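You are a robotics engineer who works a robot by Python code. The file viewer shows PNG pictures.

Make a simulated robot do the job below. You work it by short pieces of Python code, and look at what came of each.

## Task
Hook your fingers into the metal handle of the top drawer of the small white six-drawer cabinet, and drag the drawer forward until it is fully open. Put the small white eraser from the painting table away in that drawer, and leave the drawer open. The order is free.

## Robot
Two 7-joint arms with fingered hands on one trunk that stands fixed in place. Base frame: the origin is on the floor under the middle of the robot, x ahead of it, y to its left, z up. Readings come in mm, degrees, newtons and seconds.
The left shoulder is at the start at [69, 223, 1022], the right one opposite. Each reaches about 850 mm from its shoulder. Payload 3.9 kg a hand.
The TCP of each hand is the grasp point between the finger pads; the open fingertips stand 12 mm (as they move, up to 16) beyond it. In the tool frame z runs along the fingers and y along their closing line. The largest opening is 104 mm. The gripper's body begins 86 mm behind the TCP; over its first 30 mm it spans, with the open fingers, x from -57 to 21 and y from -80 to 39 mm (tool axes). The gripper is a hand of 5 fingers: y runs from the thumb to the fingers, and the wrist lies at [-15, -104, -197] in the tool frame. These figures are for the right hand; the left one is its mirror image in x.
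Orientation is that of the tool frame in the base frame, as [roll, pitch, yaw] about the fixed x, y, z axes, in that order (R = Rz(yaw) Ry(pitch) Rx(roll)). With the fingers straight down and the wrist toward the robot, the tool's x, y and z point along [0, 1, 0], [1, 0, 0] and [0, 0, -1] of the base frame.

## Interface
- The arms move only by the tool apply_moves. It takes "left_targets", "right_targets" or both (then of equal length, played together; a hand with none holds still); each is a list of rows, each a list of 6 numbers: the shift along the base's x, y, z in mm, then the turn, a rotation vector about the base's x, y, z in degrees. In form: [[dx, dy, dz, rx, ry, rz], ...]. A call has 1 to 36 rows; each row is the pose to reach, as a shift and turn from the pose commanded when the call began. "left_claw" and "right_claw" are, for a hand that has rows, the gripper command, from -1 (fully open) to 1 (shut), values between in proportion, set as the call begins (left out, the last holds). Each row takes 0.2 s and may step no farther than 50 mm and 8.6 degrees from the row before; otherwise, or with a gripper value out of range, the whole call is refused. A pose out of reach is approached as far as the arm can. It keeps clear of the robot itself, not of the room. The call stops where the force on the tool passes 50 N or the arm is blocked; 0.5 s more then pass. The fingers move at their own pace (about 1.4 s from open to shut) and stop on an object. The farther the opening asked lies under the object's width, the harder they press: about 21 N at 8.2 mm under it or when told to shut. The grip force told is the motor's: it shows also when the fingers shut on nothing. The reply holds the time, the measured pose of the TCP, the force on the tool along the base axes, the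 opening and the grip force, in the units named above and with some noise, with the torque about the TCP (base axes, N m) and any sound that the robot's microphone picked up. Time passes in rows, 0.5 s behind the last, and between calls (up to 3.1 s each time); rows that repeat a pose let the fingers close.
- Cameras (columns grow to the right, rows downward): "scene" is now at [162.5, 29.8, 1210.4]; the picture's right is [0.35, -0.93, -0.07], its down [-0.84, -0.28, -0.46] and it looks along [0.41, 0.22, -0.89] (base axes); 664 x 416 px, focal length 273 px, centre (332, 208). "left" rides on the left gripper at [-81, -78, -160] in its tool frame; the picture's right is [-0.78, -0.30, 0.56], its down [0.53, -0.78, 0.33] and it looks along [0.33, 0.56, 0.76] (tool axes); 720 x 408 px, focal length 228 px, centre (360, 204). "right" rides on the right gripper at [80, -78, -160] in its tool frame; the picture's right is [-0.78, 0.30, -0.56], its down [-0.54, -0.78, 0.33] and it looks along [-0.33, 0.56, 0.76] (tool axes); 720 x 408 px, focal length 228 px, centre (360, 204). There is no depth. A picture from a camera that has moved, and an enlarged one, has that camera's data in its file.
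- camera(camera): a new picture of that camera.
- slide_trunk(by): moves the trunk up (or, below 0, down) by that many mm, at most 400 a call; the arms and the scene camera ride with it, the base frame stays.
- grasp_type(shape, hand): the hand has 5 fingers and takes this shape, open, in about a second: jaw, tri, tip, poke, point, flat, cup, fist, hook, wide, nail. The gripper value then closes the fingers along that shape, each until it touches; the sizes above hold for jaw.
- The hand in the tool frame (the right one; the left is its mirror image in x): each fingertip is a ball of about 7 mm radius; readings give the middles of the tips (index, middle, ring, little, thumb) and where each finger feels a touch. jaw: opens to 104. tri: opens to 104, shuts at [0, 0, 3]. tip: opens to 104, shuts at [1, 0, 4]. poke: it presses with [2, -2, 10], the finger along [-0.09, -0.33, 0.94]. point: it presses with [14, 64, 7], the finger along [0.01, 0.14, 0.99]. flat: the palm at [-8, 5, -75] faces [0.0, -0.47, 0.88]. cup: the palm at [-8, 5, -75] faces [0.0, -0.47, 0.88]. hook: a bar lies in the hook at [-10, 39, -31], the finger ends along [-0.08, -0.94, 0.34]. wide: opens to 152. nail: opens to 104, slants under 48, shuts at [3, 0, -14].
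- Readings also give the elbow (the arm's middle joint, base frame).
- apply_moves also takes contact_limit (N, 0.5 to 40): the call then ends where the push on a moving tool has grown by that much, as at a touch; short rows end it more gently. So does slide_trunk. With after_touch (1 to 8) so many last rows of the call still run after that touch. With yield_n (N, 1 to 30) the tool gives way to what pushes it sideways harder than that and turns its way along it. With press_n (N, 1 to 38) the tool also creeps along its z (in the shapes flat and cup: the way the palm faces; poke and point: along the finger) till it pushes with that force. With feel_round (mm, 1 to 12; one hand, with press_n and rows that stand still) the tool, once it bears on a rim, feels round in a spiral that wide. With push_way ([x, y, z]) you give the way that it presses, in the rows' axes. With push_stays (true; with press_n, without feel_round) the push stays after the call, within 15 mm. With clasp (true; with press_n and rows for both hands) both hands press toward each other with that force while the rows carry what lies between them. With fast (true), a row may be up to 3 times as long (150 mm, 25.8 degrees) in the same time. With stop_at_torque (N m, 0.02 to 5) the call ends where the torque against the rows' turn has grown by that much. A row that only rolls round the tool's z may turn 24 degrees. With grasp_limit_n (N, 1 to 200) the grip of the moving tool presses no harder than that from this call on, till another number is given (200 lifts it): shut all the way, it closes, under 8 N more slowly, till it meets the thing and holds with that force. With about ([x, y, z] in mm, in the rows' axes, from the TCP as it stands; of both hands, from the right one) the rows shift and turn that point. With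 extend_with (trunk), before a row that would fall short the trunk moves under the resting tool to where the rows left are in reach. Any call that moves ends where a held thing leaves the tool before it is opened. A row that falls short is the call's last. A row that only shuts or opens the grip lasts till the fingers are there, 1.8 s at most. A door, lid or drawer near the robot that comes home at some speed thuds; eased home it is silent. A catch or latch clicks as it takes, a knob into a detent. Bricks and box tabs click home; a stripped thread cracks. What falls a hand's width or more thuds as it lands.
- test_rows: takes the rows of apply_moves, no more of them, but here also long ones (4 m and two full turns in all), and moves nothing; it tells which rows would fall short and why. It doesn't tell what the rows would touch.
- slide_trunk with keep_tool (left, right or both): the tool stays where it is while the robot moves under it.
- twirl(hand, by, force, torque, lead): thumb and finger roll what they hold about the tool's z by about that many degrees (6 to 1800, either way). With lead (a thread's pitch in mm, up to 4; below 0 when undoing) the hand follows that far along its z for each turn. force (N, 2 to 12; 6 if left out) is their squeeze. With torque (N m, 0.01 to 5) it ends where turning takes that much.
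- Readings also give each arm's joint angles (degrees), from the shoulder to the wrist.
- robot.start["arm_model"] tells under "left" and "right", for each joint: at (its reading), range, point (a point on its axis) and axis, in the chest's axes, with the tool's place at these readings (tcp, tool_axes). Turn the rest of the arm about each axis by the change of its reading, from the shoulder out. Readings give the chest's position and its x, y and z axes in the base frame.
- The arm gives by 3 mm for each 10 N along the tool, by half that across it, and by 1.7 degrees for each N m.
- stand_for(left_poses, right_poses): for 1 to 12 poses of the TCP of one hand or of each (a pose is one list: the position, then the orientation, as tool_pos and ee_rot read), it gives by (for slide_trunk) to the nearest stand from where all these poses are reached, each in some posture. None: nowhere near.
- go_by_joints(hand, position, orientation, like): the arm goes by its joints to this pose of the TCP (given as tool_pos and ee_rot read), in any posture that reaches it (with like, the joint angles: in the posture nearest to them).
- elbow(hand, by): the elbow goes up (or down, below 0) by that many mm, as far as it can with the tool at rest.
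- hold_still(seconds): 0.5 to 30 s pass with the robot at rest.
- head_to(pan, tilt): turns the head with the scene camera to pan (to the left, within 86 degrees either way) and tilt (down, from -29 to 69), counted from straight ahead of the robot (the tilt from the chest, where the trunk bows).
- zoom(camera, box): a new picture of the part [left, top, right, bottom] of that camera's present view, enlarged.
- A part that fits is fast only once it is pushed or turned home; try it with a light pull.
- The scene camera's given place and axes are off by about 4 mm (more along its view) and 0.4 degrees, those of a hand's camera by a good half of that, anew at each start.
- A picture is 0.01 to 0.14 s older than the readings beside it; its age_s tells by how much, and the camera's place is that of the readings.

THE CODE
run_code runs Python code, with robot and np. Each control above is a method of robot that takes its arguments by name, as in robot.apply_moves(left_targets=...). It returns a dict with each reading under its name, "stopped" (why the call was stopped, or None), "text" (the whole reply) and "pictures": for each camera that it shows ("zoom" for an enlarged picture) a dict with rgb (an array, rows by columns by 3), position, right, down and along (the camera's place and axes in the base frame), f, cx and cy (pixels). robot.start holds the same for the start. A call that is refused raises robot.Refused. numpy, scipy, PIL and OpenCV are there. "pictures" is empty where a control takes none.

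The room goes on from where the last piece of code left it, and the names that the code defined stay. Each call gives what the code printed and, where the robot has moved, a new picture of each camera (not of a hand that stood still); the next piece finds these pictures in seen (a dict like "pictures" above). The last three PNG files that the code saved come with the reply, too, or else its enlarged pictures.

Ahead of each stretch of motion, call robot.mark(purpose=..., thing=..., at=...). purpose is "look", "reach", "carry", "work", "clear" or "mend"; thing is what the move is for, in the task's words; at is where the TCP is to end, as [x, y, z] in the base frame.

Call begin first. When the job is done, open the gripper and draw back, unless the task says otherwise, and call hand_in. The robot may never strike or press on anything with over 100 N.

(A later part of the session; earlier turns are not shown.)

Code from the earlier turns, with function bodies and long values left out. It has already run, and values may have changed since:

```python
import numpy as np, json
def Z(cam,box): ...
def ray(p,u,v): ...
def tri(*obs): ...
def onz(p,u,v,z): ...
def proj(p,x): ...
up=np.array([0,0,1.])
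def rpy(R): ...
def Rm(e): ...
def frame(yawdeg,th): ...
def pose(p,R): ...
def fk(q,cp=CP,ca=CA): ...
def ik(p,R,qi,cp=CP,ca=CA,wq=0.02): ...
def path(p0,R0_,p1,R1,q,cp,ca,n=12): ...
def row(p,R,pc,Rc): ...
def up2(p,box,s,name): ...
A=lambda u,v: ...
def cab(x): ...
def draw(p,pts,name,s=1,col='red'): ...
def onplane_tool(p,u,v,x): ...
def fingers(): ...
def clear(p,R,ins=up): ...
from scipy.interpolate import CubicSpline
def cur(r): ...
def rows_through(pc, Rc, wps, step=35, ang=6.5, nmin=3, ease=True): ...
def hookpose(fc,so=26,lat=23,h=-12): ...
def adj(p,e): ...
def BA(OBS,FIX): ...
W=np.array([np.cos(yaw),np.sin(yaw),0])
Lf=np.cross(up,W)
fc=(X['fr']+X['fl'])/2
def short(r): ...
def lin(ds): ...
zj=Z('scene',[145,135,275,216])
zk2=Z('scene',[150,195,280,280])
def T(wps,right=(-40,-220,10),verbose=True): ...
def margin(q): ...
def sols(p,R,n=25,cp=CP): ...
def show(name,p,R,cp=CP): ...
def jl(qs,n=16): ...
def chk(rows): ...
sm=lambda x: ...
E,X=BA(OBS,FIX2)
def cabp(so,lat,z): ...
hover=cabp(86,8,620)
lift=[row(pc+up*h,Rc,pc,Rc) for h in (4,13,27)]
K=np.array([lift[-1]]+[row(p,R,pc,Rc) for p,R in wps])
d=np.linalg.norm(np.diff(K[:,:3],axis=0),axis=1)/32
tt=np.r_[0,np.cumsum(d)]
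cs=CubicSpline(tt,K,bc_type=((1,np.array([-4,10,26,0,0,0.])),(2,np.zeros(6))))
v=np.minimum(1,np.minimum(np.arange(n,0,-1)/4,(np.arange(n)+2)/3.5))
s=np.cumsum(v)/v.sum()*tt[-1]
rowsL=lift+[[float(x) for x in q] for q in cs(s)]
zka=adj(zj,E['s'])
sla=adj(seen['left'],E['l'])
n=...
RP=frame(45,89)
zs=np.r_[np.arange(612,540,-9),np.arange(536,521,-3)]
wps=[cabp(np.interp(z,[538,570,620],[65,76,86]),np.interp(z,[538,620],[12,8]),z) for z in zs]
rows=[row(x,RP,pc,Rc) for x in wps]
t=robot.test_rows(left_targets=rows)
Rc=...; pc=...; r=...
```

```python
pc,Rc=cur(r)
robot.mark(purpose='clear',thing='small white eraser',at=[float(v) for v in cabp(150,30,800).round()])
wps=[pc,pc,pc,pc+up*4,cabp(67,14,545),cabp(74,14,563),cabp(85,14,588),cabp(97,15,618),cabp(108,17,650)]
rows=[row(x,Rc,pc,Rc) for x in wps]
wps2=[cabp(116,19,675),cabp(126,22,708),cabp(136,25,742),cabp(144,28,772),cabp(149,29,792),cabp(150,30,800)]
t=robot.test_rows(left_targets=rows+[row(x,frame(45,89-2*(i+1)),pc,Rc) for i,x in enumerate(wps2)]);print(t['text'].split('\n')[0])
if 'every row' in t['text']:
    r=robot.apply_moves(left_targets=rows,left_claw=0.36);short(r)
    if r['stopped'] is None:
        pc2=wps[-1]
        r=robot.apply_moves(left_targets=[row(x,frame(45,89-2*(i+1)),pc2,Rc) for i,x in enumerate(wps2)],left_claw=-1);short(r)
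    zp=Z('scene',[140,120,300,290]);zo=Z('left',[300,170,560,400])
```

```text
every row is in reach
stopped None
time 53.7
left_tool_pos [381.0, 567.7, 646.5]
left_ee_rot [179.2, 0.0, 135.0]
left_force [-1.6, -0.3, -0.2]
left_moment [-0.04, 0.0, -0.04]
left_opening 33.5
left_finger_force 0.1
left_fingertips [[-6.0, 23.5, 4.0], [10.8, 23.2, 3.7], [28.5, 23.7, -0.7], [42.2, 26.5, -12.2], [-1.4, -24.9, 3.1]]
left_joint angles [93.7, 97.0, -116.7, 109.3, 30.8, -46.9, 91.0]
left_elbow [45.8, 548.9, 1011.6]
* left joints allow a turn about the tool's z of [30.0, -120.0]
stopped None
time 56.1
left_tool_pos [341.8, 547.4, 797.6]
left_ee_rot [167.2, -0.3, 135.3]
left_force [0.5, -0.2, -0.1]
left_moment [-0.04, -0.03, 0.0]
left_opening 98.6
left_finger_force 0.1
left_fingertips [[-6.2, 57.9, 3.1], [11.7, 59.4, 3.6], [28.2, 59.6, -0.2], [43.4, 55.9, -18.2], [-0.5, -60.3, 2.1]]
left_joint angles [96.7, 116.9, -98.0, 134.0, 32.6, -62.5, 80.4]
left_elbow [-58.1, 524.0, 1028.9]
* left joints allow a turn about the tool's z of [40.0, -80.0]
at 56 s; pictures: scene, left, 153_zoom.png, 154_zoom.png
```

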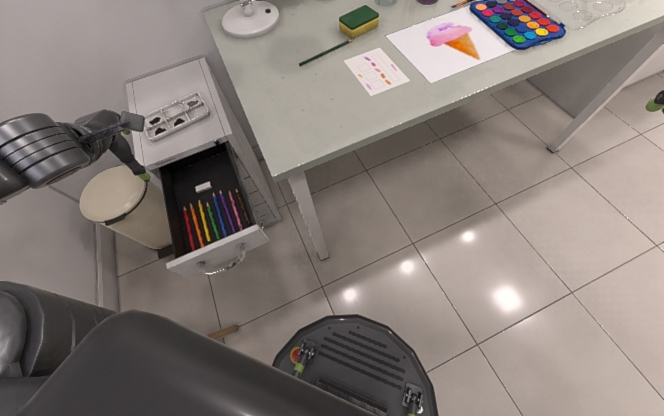

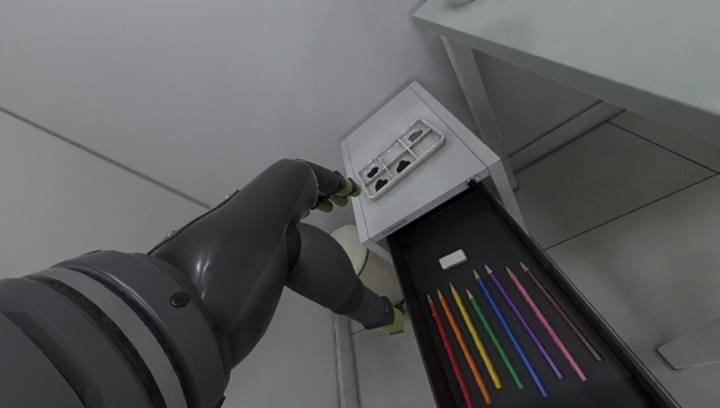

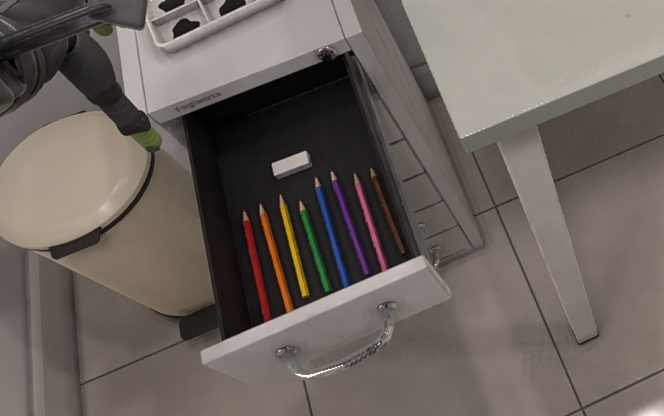

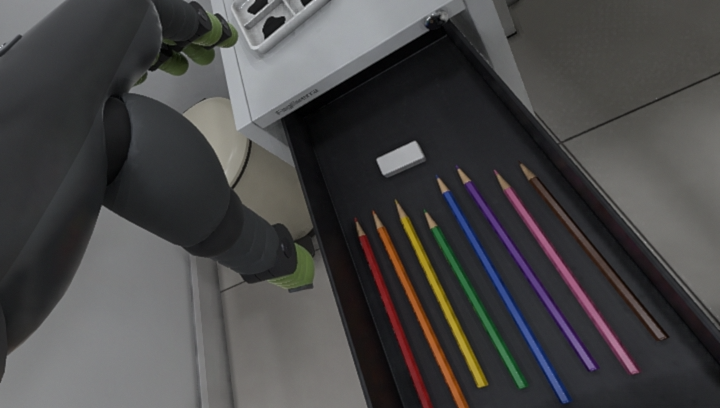

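```python
zk3=Z('scene',[150,195,280,280])
zpa=adj(zp,E['s'])
print('feet now',cab(onz(zpa,387,308,550.8)),cab(onz(zpa,286,353,550.8)))
zz=adj(zk2,E['s'])
print('feet at the stop',cab(onz(zz,469,252,550.8)),cab(onz(zz,268,342,550.8)))
x,_=tri((zpa,291,162),(adj(zo,E['l']),400,157));print('eraser',x,cab(x))
```

```text
feet now [316.  -53.6  -0.4] [316.5  56.7  -0.4]
feet at the stop [314.2 -54.   -0.4] [315.1  56.5  -0.4]
eraser [415.7 598.2 524.5] [ 62.   10.2 -26.7]
at 56 s; pictures: 156_zoom.png
```

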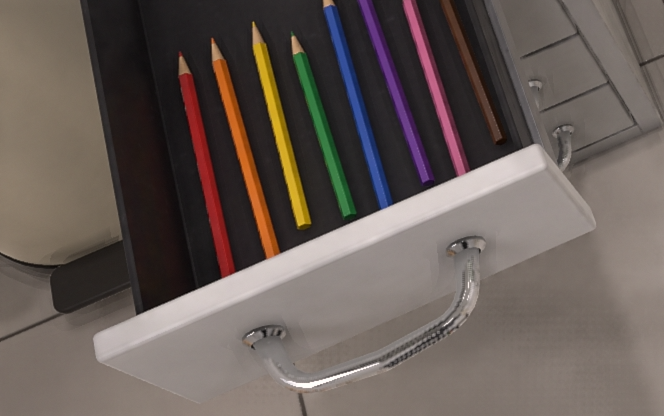

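Request:
hand_in()

```text
Handed in.
```

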